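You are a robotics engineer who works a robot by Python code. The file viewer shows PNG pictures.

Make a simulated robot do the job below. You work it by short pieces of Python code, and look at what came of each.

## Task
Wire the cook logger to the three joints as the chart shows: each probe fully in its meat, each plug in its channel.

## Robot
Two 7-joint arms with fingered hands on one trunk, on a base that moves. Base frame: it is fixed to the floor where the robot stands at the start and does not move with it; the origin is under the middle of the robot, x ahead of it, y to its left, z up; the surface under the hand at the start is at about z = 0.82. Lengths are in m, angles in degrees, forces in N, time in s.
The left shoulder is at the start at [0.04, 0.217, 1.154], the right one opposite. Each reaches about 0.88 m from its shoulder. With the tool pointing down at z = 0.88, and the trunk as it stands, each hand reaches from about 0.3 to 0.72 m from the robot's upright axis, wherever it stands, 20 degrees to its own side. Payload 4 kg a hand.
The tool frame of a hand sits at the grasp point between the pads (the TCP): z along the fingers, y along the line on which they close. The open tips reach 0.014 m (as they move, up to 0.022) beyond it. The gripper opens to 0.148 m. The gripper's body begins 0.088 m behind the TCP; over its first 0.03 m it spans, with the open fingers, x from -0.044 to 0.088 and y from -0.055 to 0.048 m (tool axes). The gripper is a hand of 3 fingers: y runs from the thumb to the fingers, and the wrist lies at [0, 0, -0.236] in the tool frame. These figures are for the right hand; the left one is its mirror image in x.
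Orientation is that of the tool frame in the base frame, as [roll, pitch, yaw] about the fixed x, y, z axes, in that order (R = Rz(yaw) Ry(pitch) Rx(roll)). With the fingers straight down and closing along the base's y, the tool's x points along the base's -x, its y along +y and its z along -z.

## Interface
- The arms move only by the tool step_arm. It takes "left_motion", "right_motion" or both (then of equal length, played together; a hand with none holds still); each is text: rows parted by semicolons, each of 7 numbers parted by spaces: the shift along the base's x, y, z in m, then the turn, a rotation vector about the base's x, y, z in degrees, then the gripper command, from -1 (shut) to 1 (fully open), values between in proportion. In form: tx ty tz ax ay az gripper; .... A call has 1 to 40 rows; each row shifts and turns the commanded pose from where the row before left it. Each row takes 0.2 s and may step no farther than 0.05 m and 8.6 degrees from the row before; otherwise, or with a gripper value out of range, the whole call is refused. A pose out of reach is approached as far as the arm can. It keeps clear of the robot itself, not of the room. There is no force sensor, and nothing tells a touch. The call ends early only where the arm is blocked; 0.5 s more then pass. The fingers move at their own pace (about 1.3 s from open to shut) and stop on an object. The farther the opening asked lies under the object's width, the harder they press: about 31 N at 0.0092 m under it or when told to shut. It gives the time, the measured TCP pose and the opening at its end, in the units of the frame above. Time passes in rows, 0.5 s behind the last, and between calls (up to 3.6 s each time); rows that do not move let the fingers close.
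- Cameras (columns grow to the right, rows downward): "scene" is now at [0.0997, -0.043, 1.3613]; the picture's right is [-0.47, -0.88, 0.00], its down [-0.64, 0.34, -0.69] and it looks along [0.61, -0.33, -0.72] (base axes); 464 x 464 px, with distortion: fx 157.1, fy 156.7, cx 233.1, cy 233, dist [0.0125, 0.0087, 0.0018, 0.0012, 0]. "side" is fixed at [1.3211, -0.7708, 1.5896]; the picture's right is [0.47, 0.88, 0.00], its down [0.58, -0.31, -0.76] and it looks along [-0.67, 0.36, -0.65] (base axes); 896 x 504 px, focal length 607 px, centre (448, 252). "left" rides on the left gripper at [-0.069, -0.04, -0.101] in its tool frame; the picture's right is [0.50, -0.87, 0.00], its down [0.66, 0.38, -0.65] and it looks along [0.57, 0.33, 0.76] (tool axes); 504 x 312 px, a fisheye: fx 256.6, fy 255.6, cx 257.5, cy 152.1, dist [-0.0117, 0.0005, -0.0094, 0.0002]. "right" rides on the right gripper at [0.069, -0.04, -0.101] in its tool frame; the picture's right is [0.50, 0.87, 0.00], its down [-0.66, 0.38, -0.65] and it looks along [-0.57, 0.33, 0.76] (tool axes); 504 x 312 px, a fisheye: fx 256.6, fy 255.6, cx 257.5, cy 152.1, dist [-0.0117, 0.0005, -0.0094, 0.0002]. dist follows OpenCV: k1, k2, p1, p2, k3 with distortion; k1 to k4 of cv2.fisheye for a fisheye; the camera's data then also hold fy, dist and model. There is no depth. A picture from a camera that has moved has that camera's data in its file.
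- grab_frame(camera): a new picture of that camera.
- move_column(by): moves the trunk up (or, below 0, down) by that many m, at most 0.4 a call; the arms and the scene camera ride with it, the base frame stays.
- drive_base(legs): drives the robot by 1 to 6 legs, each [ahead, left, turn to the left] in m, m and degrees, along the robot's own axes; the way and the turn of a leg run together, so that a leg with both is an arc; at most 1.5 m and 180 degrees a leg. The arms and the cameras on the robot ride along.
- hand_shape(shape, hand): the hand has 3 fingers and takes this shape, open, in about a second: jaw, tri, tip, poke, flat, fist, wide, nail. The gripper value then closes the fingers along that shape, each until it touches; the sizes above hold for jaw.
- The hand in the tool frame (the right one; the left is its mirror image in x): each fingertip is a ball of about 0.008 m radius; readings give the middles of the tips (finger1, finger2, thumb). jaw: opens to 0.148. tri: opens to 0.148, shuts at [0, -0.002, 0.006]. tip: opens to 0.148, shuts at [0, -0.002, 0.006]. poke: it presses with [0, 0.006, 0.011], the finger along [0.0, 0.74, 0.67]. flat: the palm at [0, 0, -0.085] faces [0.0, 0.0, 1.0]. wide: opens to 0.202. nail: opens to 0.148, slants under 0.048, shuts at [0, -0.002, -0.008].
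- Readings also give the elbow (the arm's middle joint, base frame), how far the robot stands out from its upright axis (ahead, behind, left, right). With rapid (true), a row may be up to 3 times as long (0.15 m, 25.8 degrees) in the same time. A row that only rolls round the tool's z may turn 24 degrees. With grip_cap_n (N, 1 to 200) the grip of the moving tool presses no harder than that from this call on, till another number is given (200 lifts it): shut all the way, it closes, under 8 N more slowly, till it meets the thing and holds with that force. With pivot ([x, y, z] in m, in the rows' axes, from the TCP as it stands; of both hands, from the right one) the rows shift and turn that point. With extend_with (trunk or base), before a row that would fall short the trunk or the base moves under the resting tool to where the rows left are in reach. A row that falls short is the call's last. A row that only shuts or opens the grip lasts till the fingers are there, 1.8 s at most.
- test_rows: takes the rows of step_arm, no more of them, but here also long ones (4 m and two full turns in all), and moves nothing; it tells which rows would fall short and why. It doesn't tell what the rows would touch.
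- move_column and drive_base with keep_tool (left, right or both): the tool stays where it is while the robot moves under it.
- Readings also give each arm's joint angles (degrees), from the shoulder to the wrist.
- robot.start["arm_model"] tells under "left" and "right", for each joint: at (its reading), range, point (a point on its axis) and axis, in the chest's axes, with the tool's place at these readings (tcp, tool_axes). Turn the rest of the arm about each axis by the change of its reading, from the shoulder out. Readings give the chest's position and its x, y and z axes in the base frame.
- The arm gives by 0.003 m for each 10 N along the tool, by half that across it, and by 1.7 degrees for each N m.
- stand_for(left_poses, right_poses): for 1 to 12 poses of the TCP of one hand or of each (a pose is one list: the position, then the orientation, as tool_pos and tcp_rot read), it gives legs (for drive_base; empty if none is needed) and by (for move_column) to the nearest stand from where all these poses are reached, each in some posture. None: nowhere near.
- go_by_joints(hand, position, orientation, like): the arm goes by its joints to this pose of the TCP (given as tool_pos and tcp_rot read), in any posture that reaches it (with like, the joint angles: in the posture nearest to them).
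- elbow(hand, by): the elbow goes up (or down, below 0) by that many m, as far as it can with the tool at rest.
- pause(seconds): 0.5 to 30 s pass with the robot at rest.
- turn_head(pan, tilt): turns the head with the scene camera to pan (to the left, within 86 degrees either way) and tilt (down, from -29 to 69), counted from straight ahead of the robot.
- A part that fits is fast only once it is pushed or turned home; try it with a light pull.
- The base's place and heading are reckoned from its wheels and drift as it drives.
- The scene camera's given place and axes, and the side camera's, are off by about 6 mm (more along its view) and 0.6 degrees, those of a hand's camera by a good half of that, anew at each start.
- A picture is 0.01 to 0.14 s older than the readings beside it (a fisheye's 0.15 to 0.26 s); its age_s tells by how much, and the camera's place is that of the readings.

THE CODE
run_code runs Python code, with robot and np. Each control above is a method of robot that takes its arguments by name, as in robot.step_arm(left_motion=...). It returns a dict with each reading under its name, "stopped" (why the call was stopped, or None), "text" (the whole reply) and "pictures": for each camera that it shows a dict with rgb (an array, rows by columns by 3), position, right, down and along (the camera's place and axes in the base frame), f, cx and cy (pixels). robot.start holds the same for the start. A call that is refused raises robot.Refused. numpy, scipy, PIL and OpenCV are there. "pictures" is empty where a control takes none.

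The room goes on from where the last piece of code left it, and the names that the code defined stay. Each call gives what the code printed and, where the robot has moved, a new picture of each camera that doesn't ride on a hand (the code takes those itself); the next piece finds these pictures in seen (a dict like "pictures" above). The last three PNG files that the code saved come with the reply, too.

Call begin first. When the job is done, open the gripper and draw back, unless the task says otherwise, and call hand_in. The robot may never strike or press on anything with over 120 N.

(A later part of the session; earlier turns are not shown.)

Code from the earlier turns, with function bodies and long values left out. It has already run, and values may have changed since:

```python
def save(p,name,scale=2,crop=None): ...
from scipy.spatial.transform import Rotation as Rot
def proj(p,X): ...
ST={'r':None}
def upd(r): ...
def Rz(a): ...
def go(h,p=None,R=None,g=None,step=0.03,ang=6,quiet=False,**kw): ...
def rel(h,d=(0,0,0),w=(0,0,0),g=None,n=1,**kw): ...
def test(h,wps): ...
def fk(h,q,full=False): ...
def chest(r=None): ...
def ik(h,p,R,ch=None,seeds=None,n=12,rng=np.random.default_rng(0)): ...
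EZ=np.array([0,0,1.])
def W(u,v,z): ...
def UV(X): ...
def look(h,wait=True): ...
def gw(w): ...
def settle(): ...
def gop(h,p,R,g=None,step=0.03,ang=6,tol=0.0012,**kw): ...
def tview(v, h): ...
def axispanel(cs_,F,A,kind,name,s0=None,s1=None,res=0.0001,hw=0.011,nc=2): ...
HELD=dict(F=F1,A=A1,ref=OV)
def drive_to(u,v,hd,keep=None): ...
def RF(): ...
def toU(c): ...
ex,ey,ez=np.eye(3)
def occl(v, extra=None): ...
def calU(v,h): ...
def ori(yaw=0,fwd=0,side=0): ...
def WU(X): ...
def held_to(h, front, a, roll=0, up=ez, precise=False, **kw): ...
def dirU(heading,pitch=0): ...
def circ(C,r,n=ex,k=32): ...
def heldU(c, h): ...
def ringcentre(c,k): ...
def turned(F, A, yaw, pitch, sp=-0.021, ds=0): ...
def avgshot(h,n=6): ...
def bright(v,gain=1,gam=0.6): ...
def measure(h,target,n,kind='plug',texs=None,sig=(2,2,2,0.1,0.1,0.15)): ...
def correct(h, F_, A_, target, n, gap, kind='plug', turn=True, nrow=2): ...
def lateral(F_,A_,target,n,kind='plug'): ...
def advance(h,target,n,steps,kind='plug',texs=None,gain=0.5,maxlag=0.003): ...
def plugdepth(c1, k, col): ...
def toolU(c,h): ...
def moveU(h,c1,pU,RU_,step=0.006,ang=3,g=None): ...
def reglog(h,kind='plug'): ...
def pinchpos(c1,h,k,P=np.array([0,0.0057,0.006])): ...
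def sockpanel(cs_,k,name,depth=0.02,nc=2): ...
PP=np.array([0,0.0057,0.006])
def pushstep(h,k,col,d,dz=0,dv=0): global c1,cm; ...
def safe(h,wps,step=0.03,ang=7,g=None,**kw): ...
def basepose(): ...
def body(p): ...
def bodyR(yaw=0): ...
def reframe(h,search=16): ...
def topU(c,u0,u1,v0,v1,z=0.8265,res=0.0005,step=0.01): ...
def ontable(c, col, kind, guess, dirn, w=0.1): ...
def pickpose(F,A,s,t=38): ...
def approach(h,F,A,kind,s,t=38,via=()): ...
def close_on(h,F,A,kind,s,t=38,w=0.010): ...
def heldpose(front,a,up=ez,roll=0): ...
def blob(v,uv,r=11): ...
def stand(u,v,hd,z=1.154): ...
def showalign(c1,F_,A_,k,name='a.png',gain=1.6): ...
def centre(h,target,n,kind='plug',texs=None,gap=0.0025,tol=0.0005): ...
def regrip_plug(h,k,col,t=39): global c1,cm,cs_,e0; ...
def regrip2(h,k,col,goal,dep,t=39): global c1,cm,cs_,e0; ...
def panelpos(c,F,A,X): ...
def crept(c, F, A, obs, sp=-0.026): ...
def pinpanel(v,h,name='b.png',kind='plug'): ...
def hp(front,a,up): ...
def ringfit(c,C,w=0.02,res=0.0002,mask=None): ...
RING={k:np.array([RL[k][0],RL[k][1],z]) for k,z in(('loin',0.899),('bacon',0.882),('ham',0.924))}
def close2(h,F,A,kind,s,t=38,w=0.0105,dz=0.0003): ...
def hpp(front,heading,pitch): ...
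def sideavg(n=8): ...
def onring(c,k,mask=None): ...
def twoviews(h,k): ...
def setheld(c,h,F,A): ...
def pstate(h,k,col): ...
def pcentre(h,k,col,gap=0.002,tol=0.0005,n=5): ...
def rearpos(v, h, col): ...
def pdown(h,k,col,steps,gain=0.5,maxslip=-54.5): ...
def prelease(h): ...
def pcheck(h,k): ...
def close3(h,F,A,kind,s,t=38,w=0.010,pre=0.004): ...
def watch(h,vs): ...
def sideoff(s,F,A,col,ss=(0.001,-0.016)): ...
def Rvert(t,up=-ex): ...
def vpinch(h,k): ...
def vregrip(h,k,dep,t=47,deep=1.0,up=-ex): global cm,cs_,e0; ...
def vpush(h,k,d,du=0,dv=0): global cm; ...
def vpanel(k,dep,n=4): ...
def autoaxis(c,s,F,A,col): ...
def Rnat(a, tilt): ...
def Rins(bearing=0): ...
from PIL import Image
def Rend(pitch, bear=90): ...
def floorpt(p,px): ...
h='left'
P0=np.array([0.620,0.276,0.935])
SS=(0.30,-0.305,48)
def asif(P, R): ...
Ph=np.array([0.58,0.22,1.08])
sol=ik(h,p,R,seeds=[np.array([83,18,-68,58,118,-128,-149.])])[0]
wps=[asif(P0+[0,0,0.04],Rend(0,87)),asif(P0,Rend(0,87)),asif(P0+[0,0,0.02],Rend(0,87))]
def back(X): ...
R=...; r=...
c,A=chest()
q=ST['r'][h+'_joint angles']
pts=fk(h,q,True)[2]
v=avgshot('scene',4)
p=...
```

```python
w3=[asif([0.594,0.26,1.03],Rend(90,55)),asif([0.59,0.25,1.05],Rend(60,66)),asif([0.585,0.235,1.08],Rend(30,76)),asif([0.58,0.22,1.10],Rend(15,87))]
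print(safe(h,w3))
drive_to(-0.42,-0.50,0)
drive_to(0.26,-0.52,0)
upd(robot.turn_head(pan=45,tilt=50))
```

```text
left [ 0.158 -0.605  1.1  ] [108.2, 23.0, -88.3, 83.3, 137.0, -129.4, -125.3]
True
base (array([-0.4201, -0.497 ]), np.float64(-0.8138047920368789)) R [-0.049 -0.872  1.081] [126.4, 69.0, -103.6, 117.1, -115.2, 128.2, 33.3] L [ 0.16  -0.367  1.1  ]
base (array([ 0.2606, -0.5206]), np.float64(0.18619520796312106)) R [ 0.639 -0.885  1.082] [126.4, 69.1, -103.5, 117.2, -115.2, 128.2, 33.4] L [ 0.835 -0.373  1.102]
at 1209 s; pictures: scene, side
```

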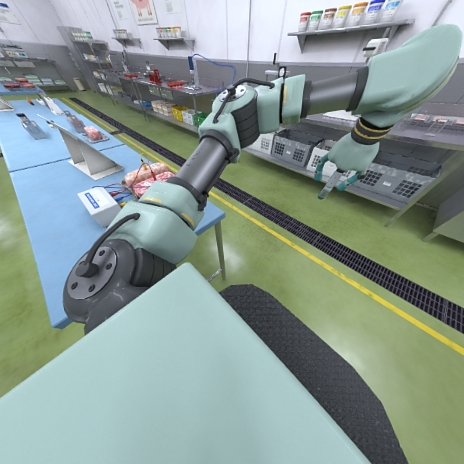

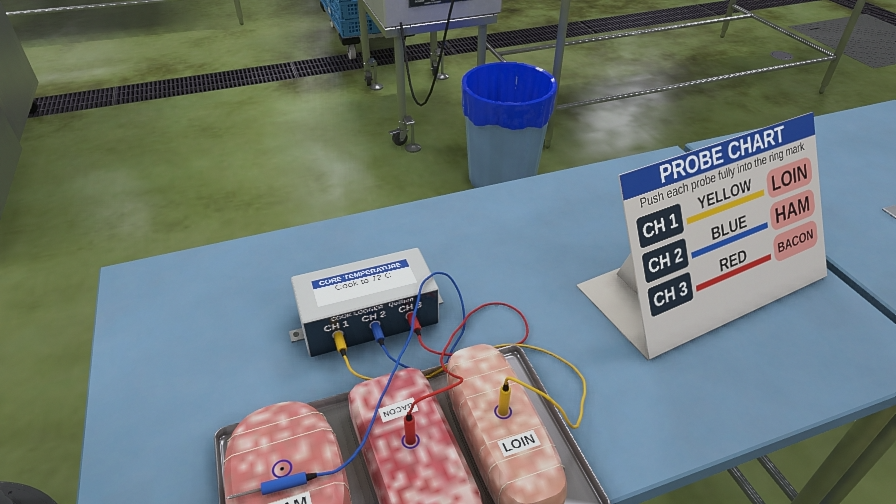

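```python
drive_to(0.26,-0.52,48)
drive_to(0.29,-0.40,48)
upd(robot.turn_head(pan=5,tilt=48))
v=avgshot('scene',4);sc=toU(v)
Image.fromarray(topU(sc,-0.05,0.85,-0.15,0.65,z=0.82,res=0.001,step=0.05)).save('a.png')
c=calU(look(h),h);save(c,'b.png',2)
Image.fromarray(topU(c,0.2,0.8,-0.1,0.65,z=0.924,res=0.0008,step=0.05)).save('c.png')
```

```text
base (array([ 0.2604, -0.5177]), np.float64(47.48619520796312)) R [ 0.785 -0.491  1.082] [126.4, 69.0, -103.6, 117.1, -115.2, 128.2, 33.3] L [0.549 0.    1.1  ]
base (array([ 0.2919, -0.4051]), np.float64(47.48619520796312)) R [ 0.813 -0.372  1.081] [126.4, 69.1, -103.5, 117.1, -115.2, 128.2, 33.3] L [0.573 0.119 1.101]
at 1215 s; pictures: scene, side, a.png, b.png, c.png
```

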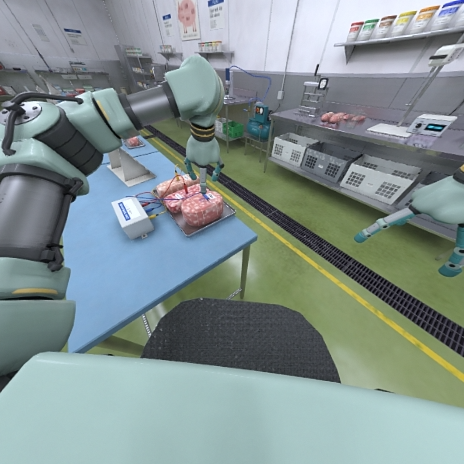

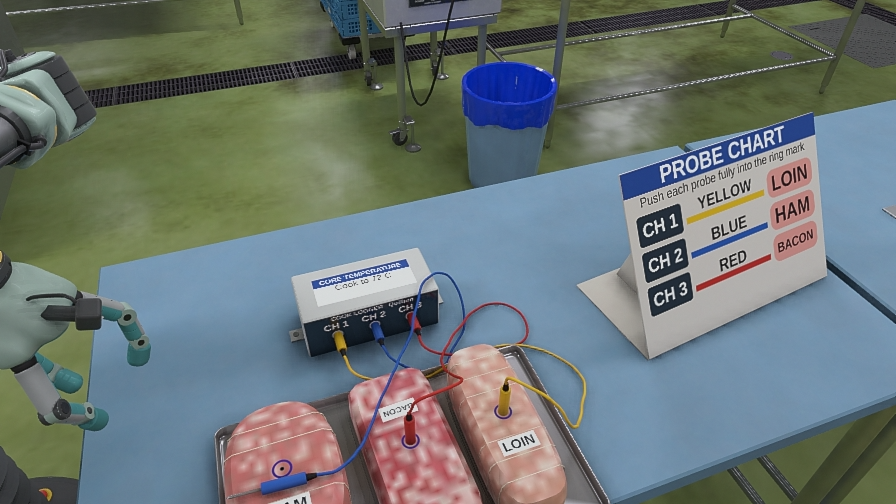

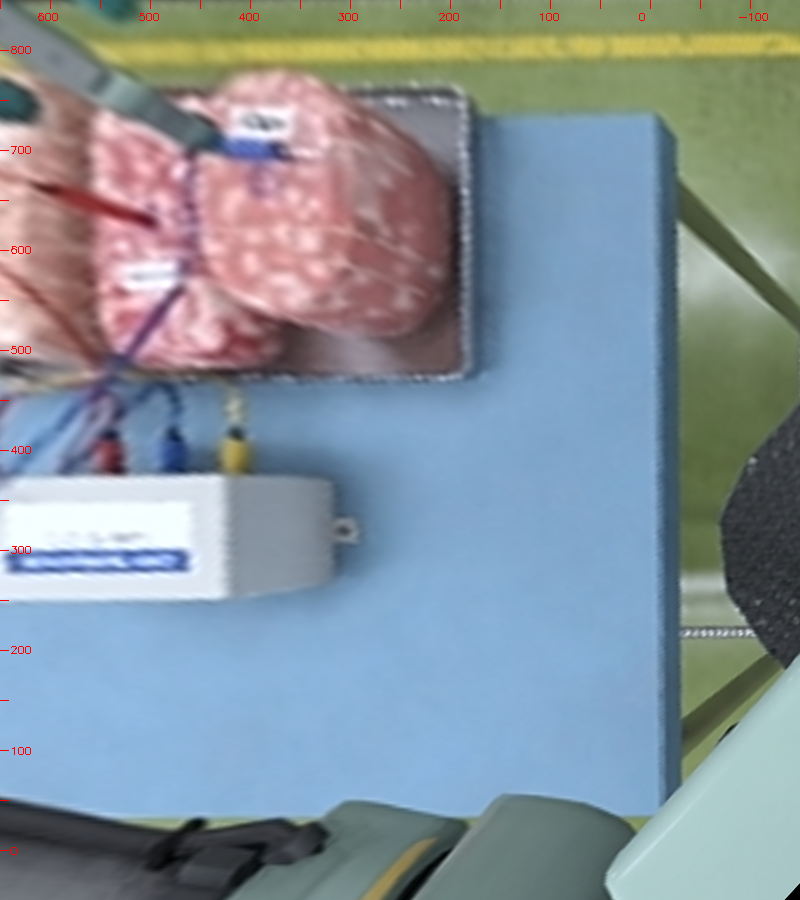

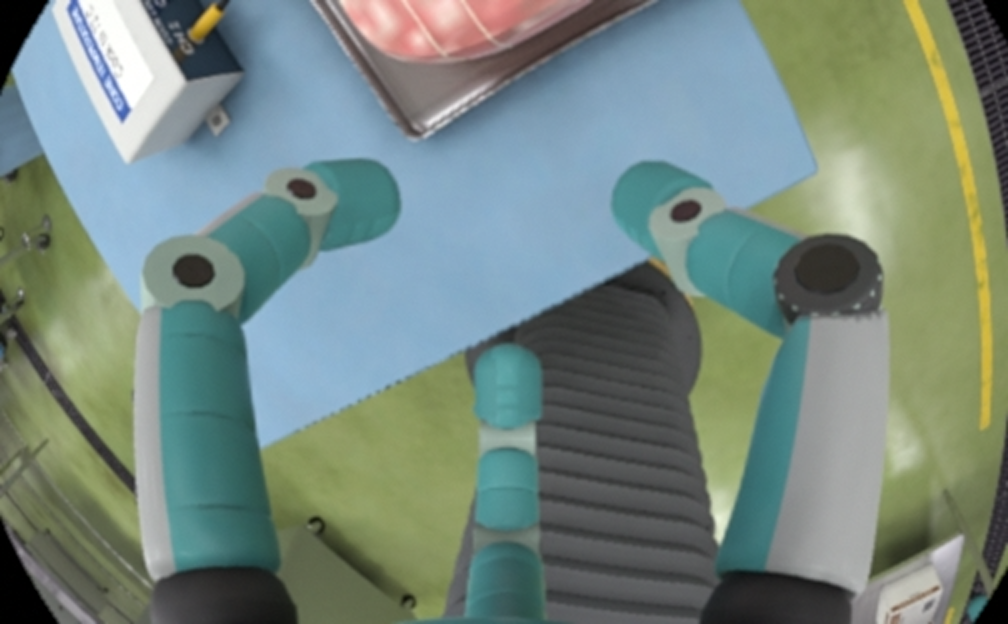

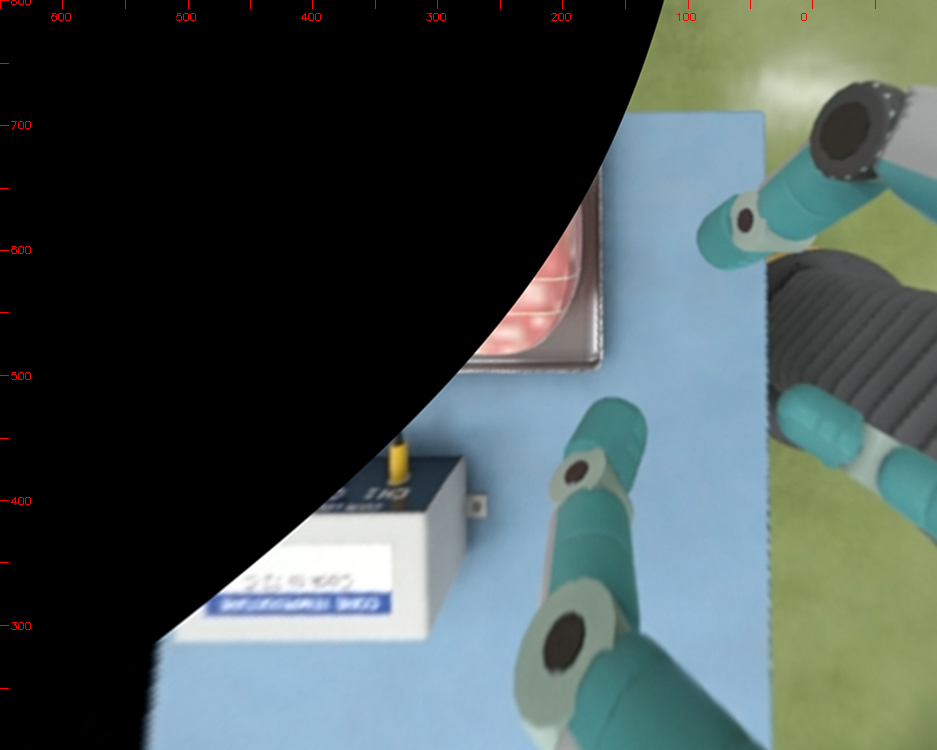

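```python
drive_to(0.315,-0.313,48)
HELD['hand']=None
print(safe(h,[(W(0.57,0.30,1.10),RF()@Rend(15,87))]))
v=reframe(h,search=24);c=calU(v,h);save(c,'b.png',2);print(basepose())
q=ringfit(c,RING['ham']);print(q, None if q is None else (q[0]-RING['ham'])*1000)
Image.fromarray(topU(c,0.53,0.70,0.17,0.36,z=0.9305,res=0.0002,step=0.01)).save('c.png')
```

```text
base (array([ 0.3145, -0.3131]), np.float64(48.38619520796312)) R [ 0.836 -0.272  1.082] [126.3, 68.9, -103.5, 117.0, -115.2, 128.1, 33.4] L [0.59  0.214 1.1  ]
left [0.568 0.301 1.1  ] [104.0, 25.9, -83.0, 70.7, 130.8, -132.3, -140.4]
True
reg [-12.5    4.42   0.41  -0.     0.07  -0.15] ncc 0.891 [5368]
frame [ 0.3115 -0.9565  0.    ] -6.239172715954222
(array([ 0.3003, -0.3078]), np.float64(48.33917271595422))
(array([0.6133, 0.2747, 0.924 ]), np.float64(8.613344085760327)) [12.8476  8.7444  0.    ]
at 1219 s; pictures: scene, side, b.png, c.png
```

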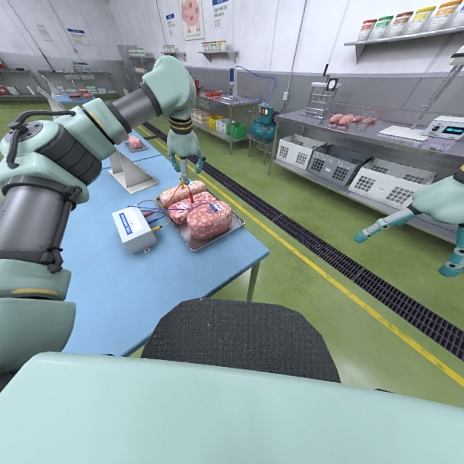

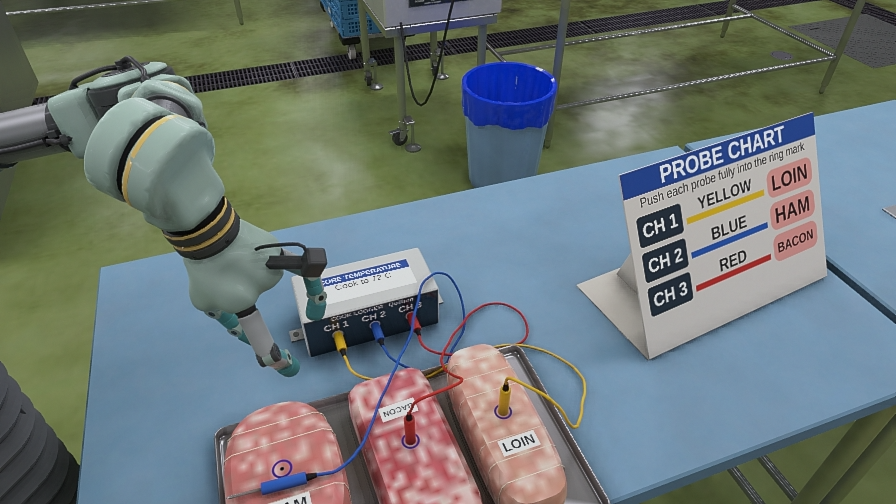

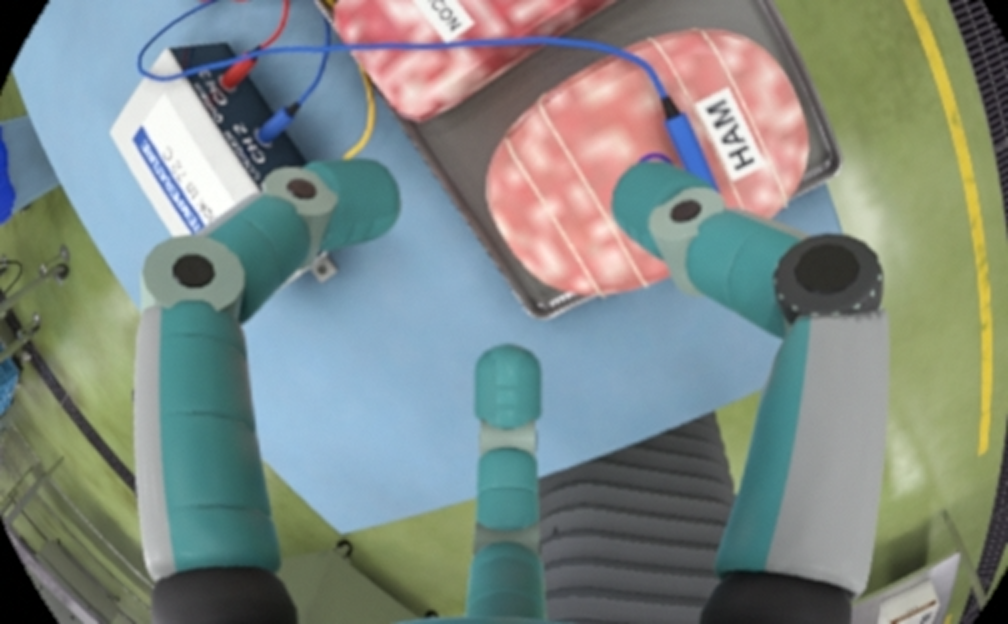

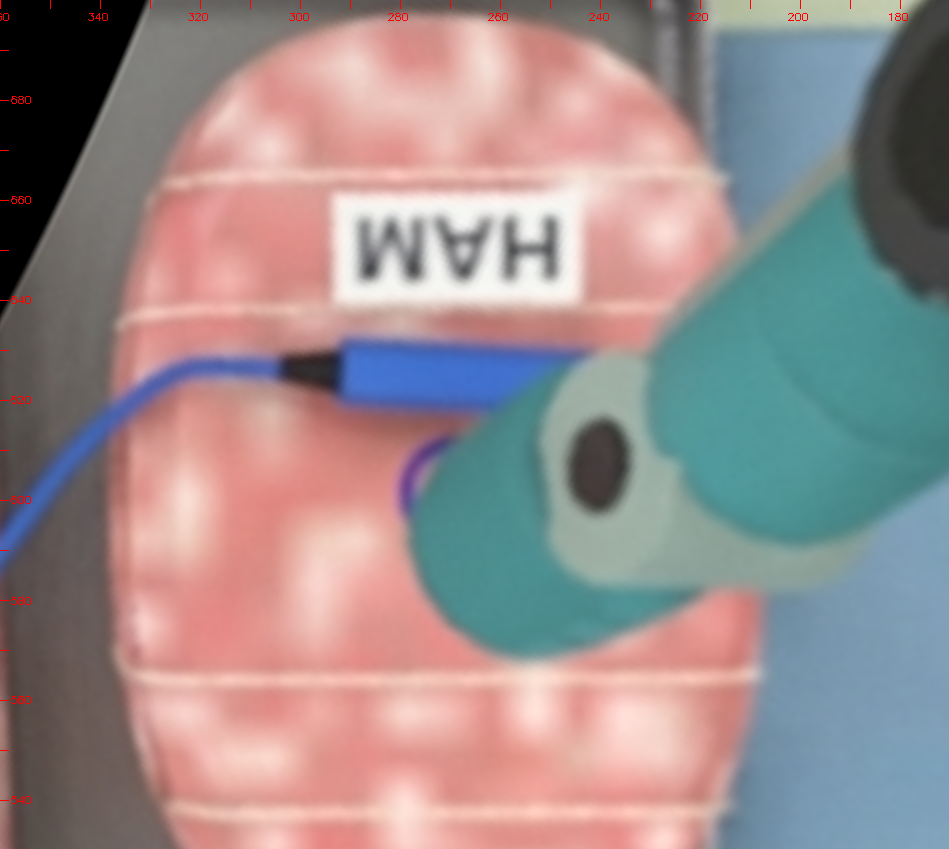

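```python
print(safe(h,[(W(0.618,0.275,1.03),RF()@Rend(0,87)),(W(0.620,0.275,0.975),RF()@Rend(0,87))],g=gw(0.05)))
settle();v=avgshot(h,4);c=calU(v,h);save(c,'b.png',2)
Image.fromarray(topU(c,0.56,0.68,0.18,0.34,z=0.9305,res=0.00015,step=0.01)).save('c.png')
Image.fromarray(topU(c,0.57,0.63,0.235,0.295,z=0.924,res=0.0001,step=0.01)).save('a.png')
```

```text
left [0.621 0.276 0.974] [89.9, 14.9, -76.8, 50.8, 124.8, -124.1, -153.0]
True
at 1222 s; pictures: scene, side, b.png, c.png, a.png
```

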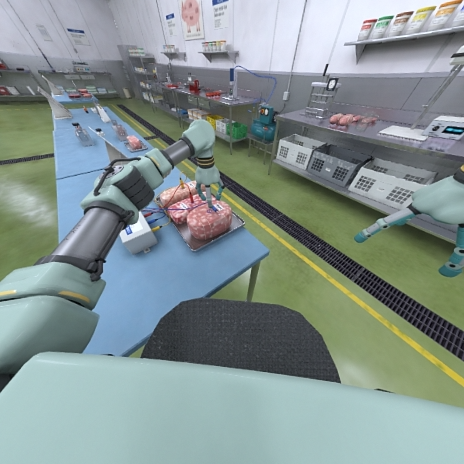

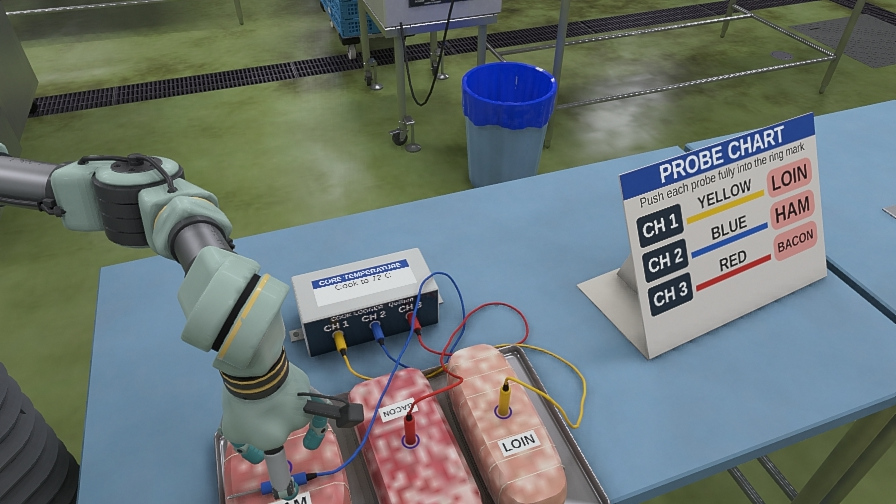

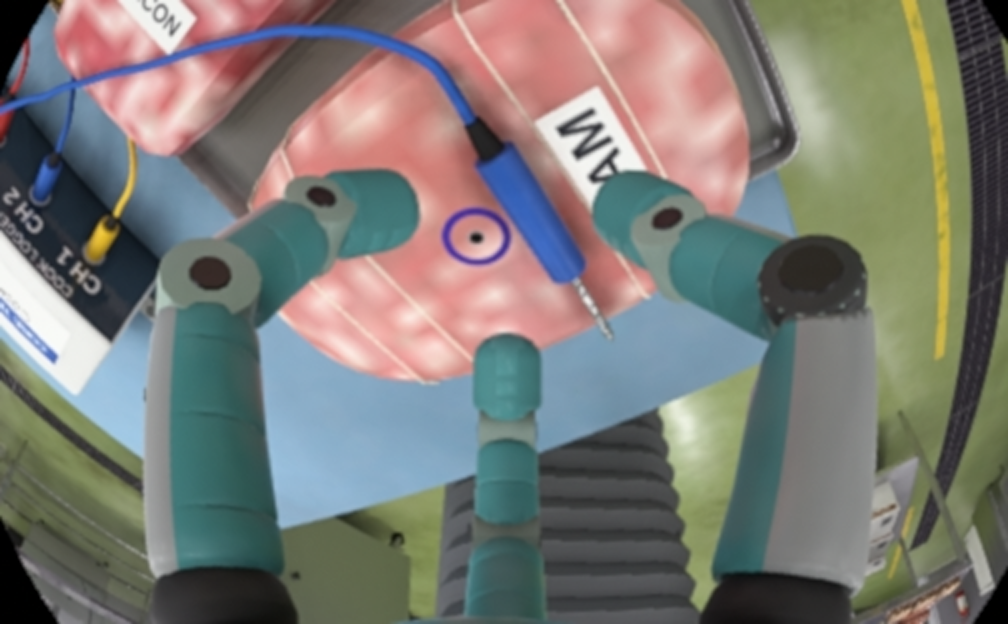

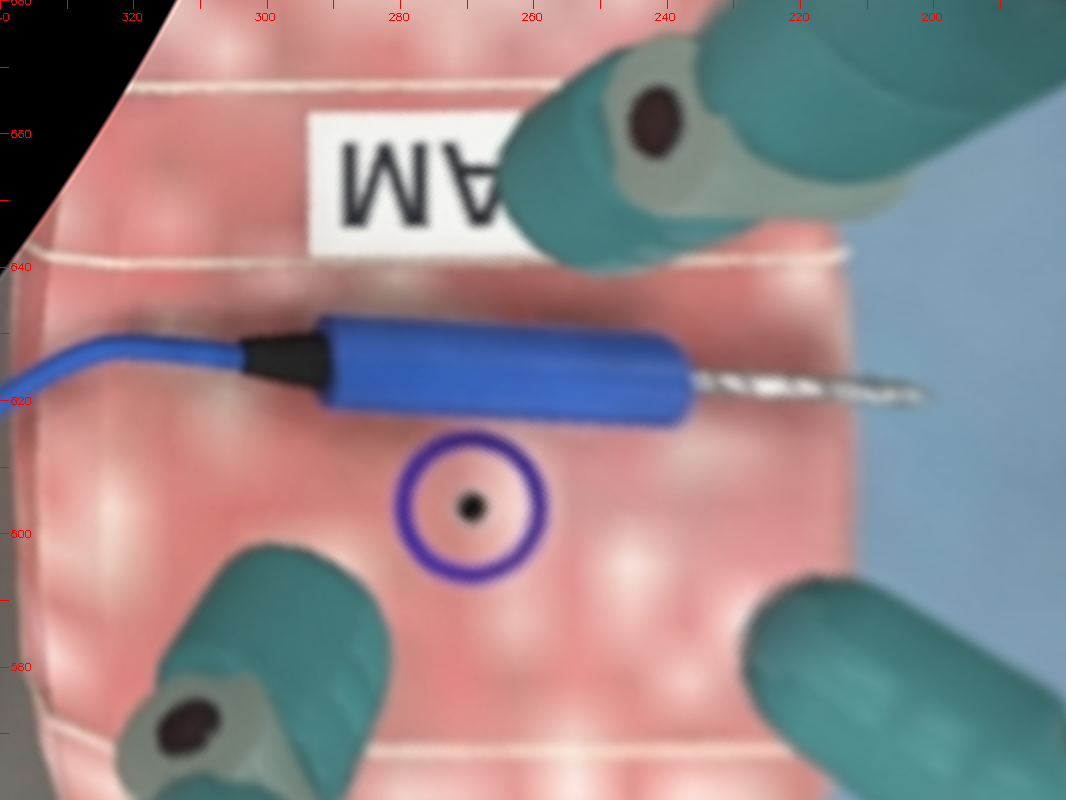

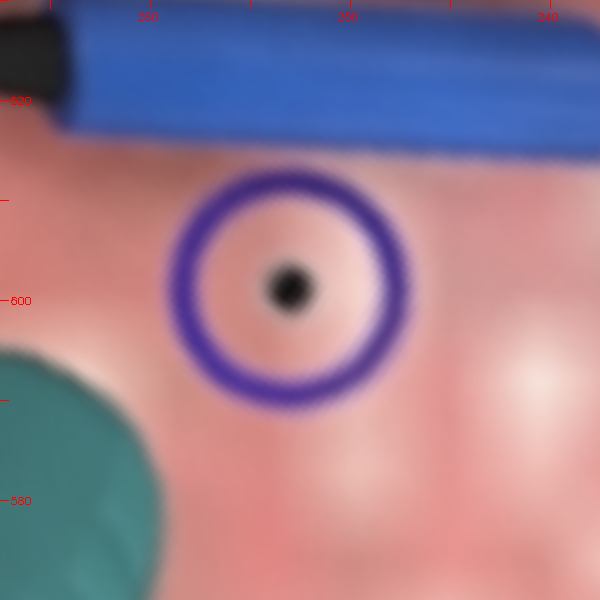

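```python
F=np.array([0.6228,0.2415,0.9307]);A=dirU(-93.4);Rg=Rend(0,86.6)
Gp=F-0.033*A;tU=Gp-Rg@np.array([0,-0.0065,0]);tU[2]=0.9385
gop(h,WU(tU+0.016*ez),RF()@Rg,g=gw(0.036),step=0.008,grip_cap_n=200)
c0=calU(avgshot(h,3),h)
gop(h,WU(tU+0.004*ez),RF()@Rg,step=0.004,tol=0.0008)
v=avgshot(h,3);c=calU(v,h);p_,R_=toolU(c,h);print('tool',p_*1000,'rod in tool',R_.T@(Gp-p_)*1000,R_.T@A,ST['r'][h+'_fingertips'])
axispanel([c0,c],F,A,'probe','b.png',nc=1,hw=0.022,res=0.00012);save(c,'a.png',2)
```

```text
left uvz [617.8 273.9 954.7] err [-0.5 -0.9  0.2] ang 0.38 w 0.0358 j [87.9, 15.9, -76.7, 53.2, 122.9, -122.3, -152.7]
left uvz [617.7 274.7 942.3] err [-0.5 -0.2 -0.2] ang 0.31 w 0.0358 j [86.5, 16.0, -76.1, 53.3, 120.9, -120.9, -154.3]
tool [617.7406 274.6567 942.3408] rod in tool [-0.2222 -6.9614 11.6737] [ 1.     -0.0026  0.0002] [[-0.0212, 0.0129, 0.006], [0.0217, 0.0136, 0.0049], [-0.0002, -0.0266, 0.0063]]
at 1228 s; pictures: scene, side, b.png, a.png
```

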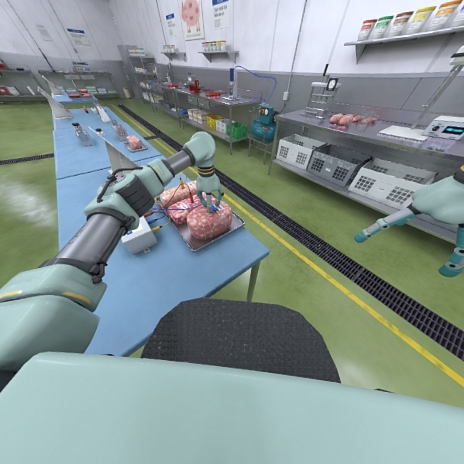

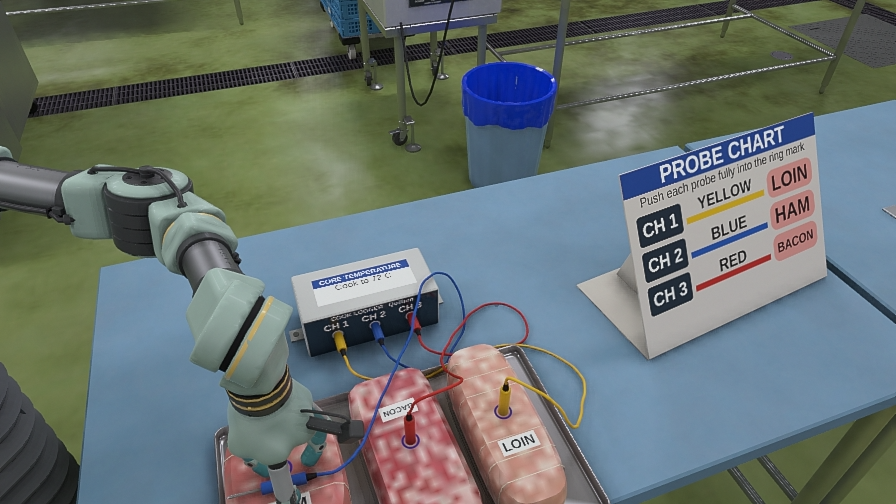

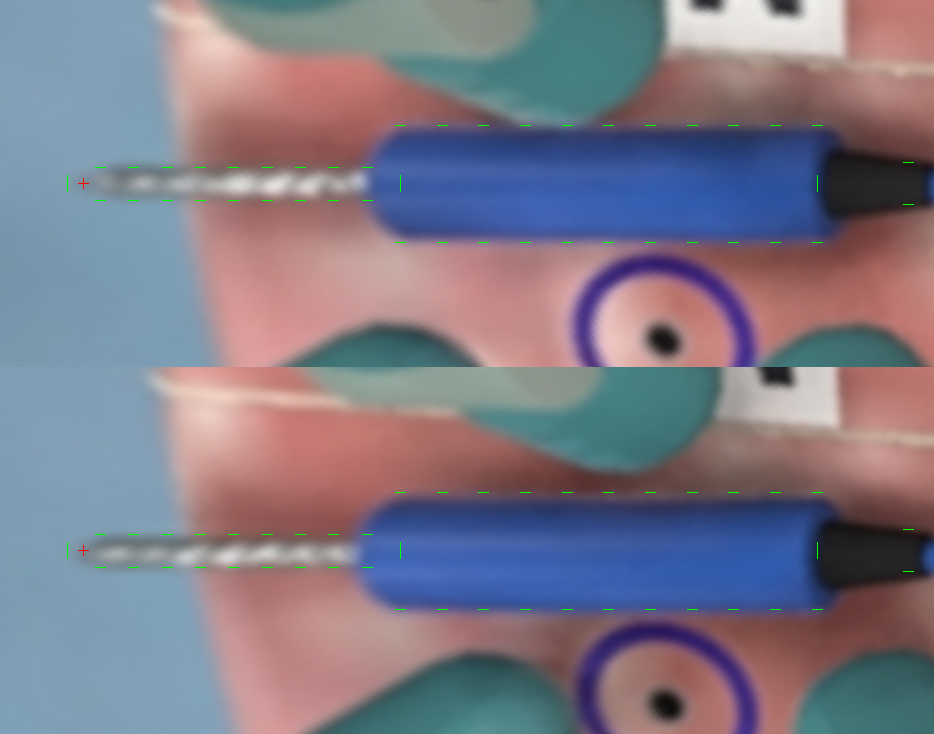

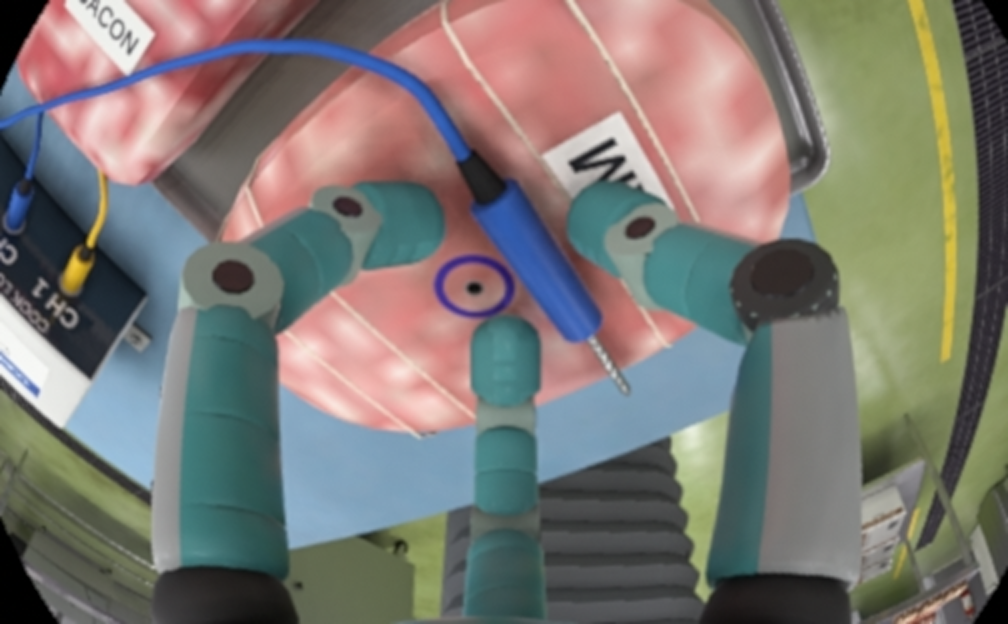

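```python
rel(h,RF()@np.array([0.0005,-0.0003,-0.0062]),n=4);settle()
v0=avgshot(h,3);c=calU(v0,h);p_,R_=toolU(c,h);print('tool',p_*1000,ST['r'][h+'_fingertips'])
F0,A0=R_.T@(F-p_),R_.T@A
r=rel(h,g=gw(0.02));r=rel(h,g=-1);r=rel(h);r=settle();print(r[h+'_width'],r[h+'_fingertips']);a=avgshot(h,3)
r=rel(h,(0,0,0.015),n=5);r=settle();print(r[h+'_width'],r[h+'_fingertips']);b=avgshot(h,3)
HELD.update(F=F0,A=A0,hand=h,kind='probe');print(F0,A0)
axispanel([tview(x,h) for x in(v0,a,b)],F0,A0,'probe','b.png',nc=1,hw=0.016,res=0.00012);save(b,'a.png',2)
```

```text
tool [618.6319 273.9319 938.1769] [[-0.0212, 0.0129, 0.006], [0.0221, 0.0135, 0.0064], [-0.0002, -0.0266, 0.0063]]
0.0213 [[-0.0062, 0.0068, 0.0016], [0.0055, 0.0078, 0.0007], [0.0003, -0.0156, 0.0041]]
0.0214 [[-0.0063, 0.008, 0.0014], [0.0055, 0.0078, 0.0007], [0.0003, -0.0156, 0.0041]]
[ 0.0321 -0.0061  0.0074] [ 1.     -0.0027 -0.0022]
at 1234 s; pictures: scene, side, b.png, a.png
```

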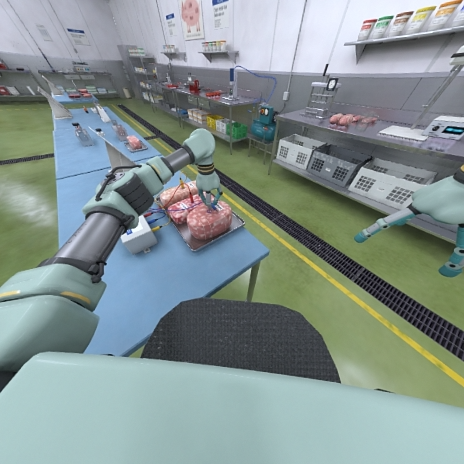

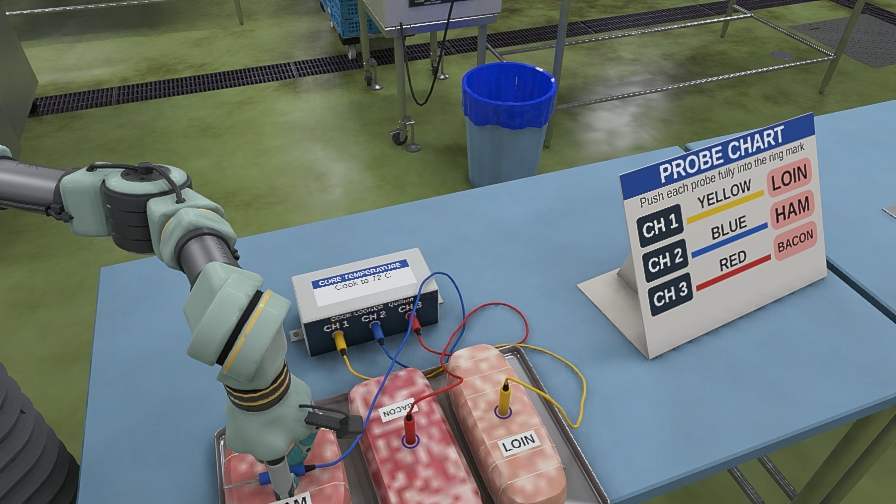

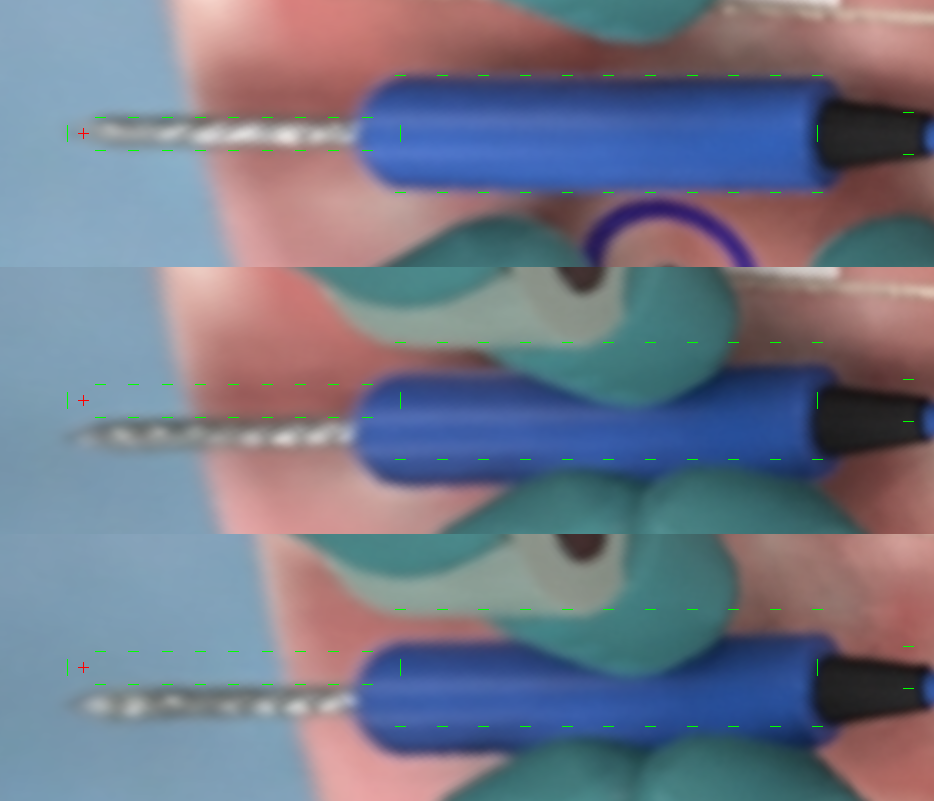

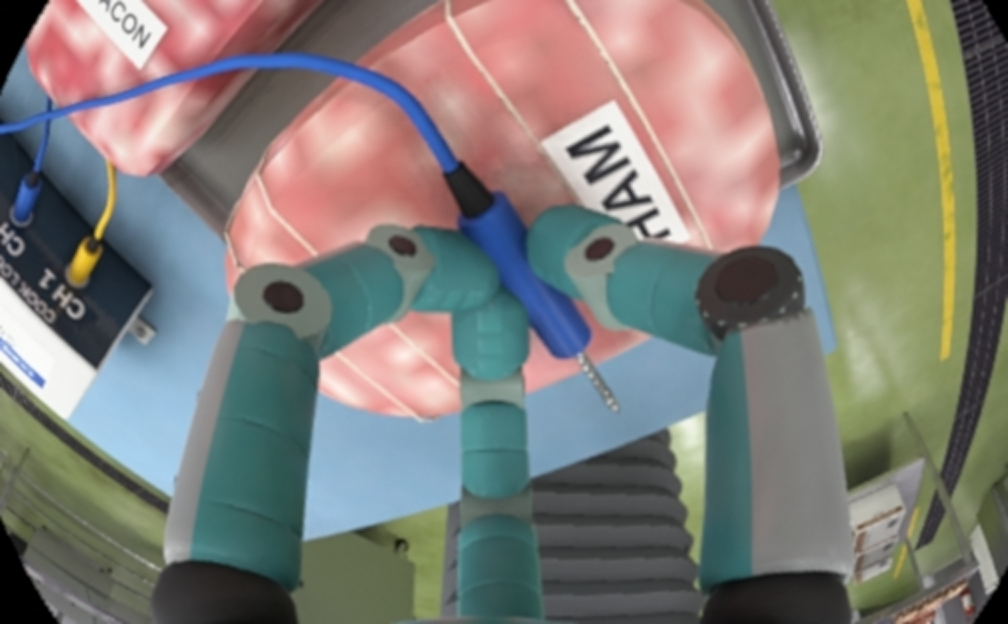

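```python
HELD['F']=np.array([0.0325,-0.0028,0.0068]);HELD['A']=np.array([1,0.016,-0.002]);HELD['A']/=np.linalg.norm(HELD['A'])
BE=68
def raisepose(p_):
    f=p_/90;Rk=Rend(p_,86.6*(1-f)+BE*f);P=np.array([0.6186,0.274,0])*(1-f)+(RING['ham']-Rend(90,BE)@np.array([0,-0.002,0.0068]))*f
    P[2]=max(0.953,0.924+0.012+0.073*np.sin(np.radians(p_))+0.008*np.cos(np.radians(p_)));return WU(P),RF()@Rk
wp=[raisepose(p_) for p_ in range(10,91,10)]
print(test(h,wp+[(wp[-1][0]-0.04*EZ,wp[-1][1])]).split('\n')[0])
vs=[tview(b,h)]
for i in(0,1,2,3):
    r=go(h,*wp[i],step=0.01,ang=4,quiet=True)
    if r['stopped']: break
    if i in(1,3): watch(h,vs)
print(r[h+'_joint angles'])
axispanel(vs,HELD['F'],HELD['A'],'probe','b.png',nc=1,hw=0.014,res=0.00012);save(vs[-1],'a.png',2)
```

```text
every row is in reach
0.0214 [[-0.0053, 0.0079, 0.0012], [0.0055, 0.0078, 0.0007], [0.0003, -0.0156, 0.0041]]
0.0214 [[-0.0053, 0.0079, 0.0012], [0.0055, 0.0078, 0.0007], [0.0003, -0.0156, 0.0041]]
[90.0, 23.5, -88.3, 96.7, 93.5, -123.8, -127.8]
at 1240 s; pictures: scene, side, b.png, a.png
```

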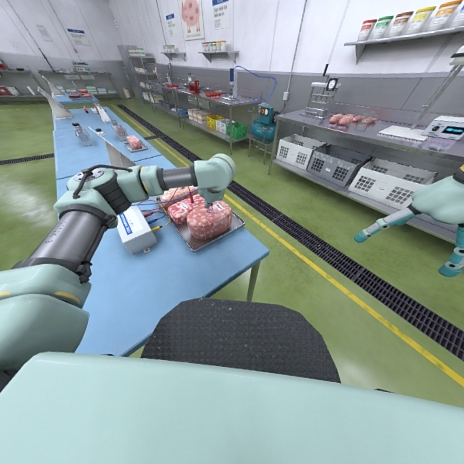

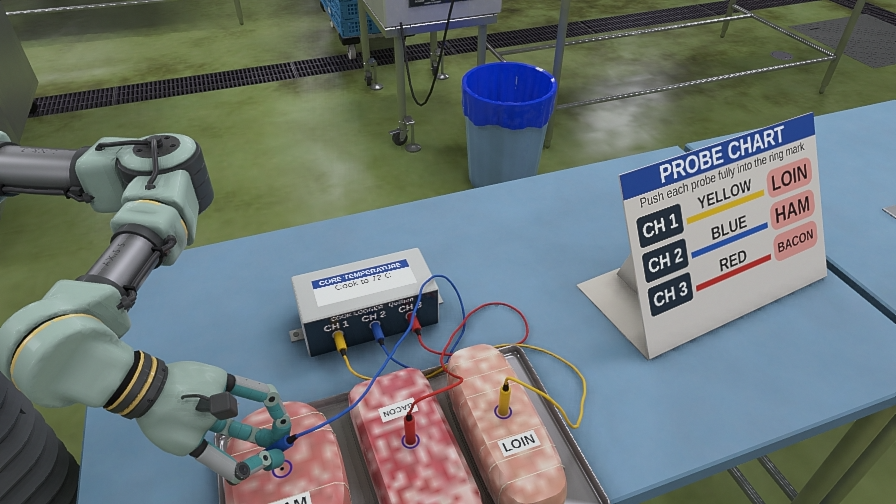

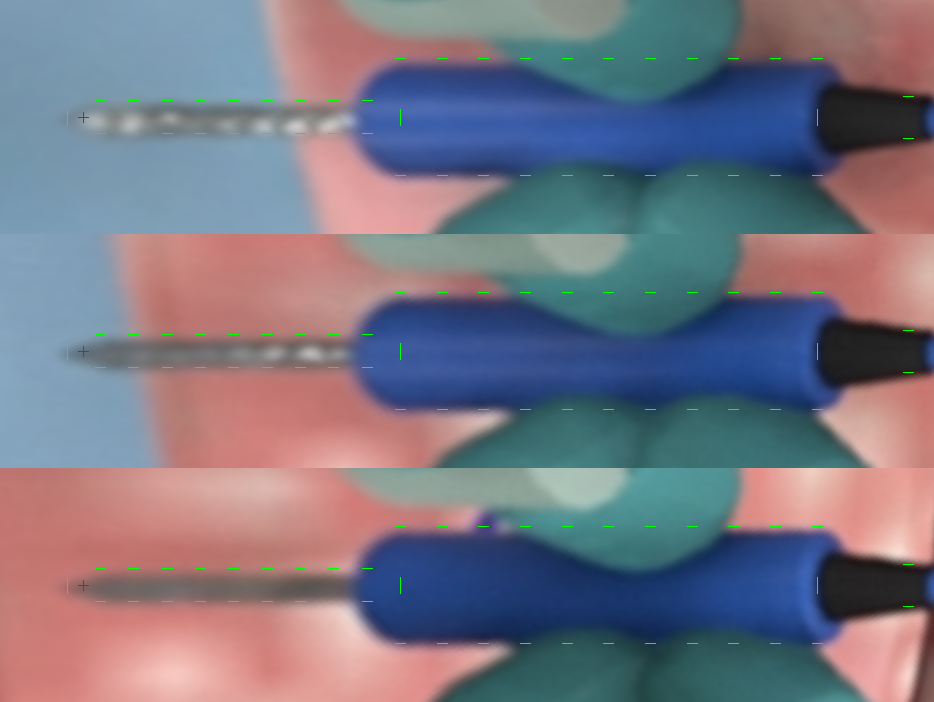

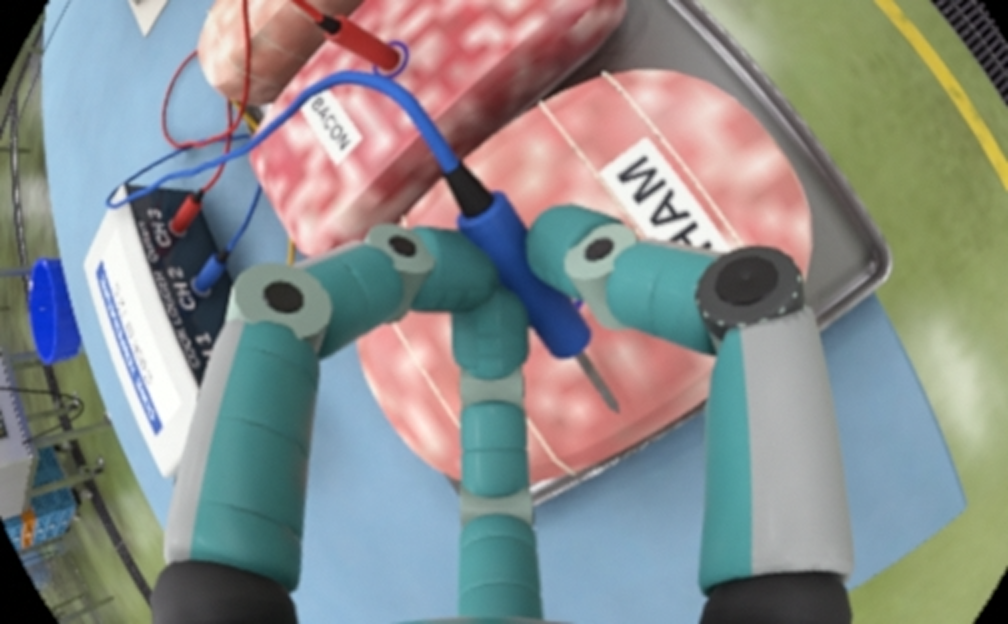

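```python
for i in(4,5,6,7,8):
    r=go(h,*wp[i],step=0.01,ang=4,quiet=True)
    if r['stopped']: break
    if i in(6,8): watch(h,vs)
print(r[h+'_joint angles'],UV(r[h+'_tool_pos']),UV(r[h+'_elbow']))
axispanel(vs[-3:],HELD['F'],HELD['A'],'probe','b.png',nc=1,hw=0.014,res=0.00012);save(vs[-1],'a.png',2)
s=sideavg();save(s,'c.png',5,crop=(160,340,380,504))
```

```text
0.0213 [[-0.0053, 0.0079, 0.0012], [0.0055, 0.0078, 0.0007], [0.0003, -0.0156, 0.0041]]
0.0213 [[-0.0053, 0.0079, 0.0012], [0.0055, 0.0078, 0.0007], [-0.0004, -0.0139, 0.0047]]
[82.8, 23.8, -110.6, 113.4, 50.0, -146.3, -101.3] [0.5983 0.2611 1.0097] [0.3025 0.2046 1.1096]
at 1247 s; pictures: scene, side, b.png, a.png, c.png
```

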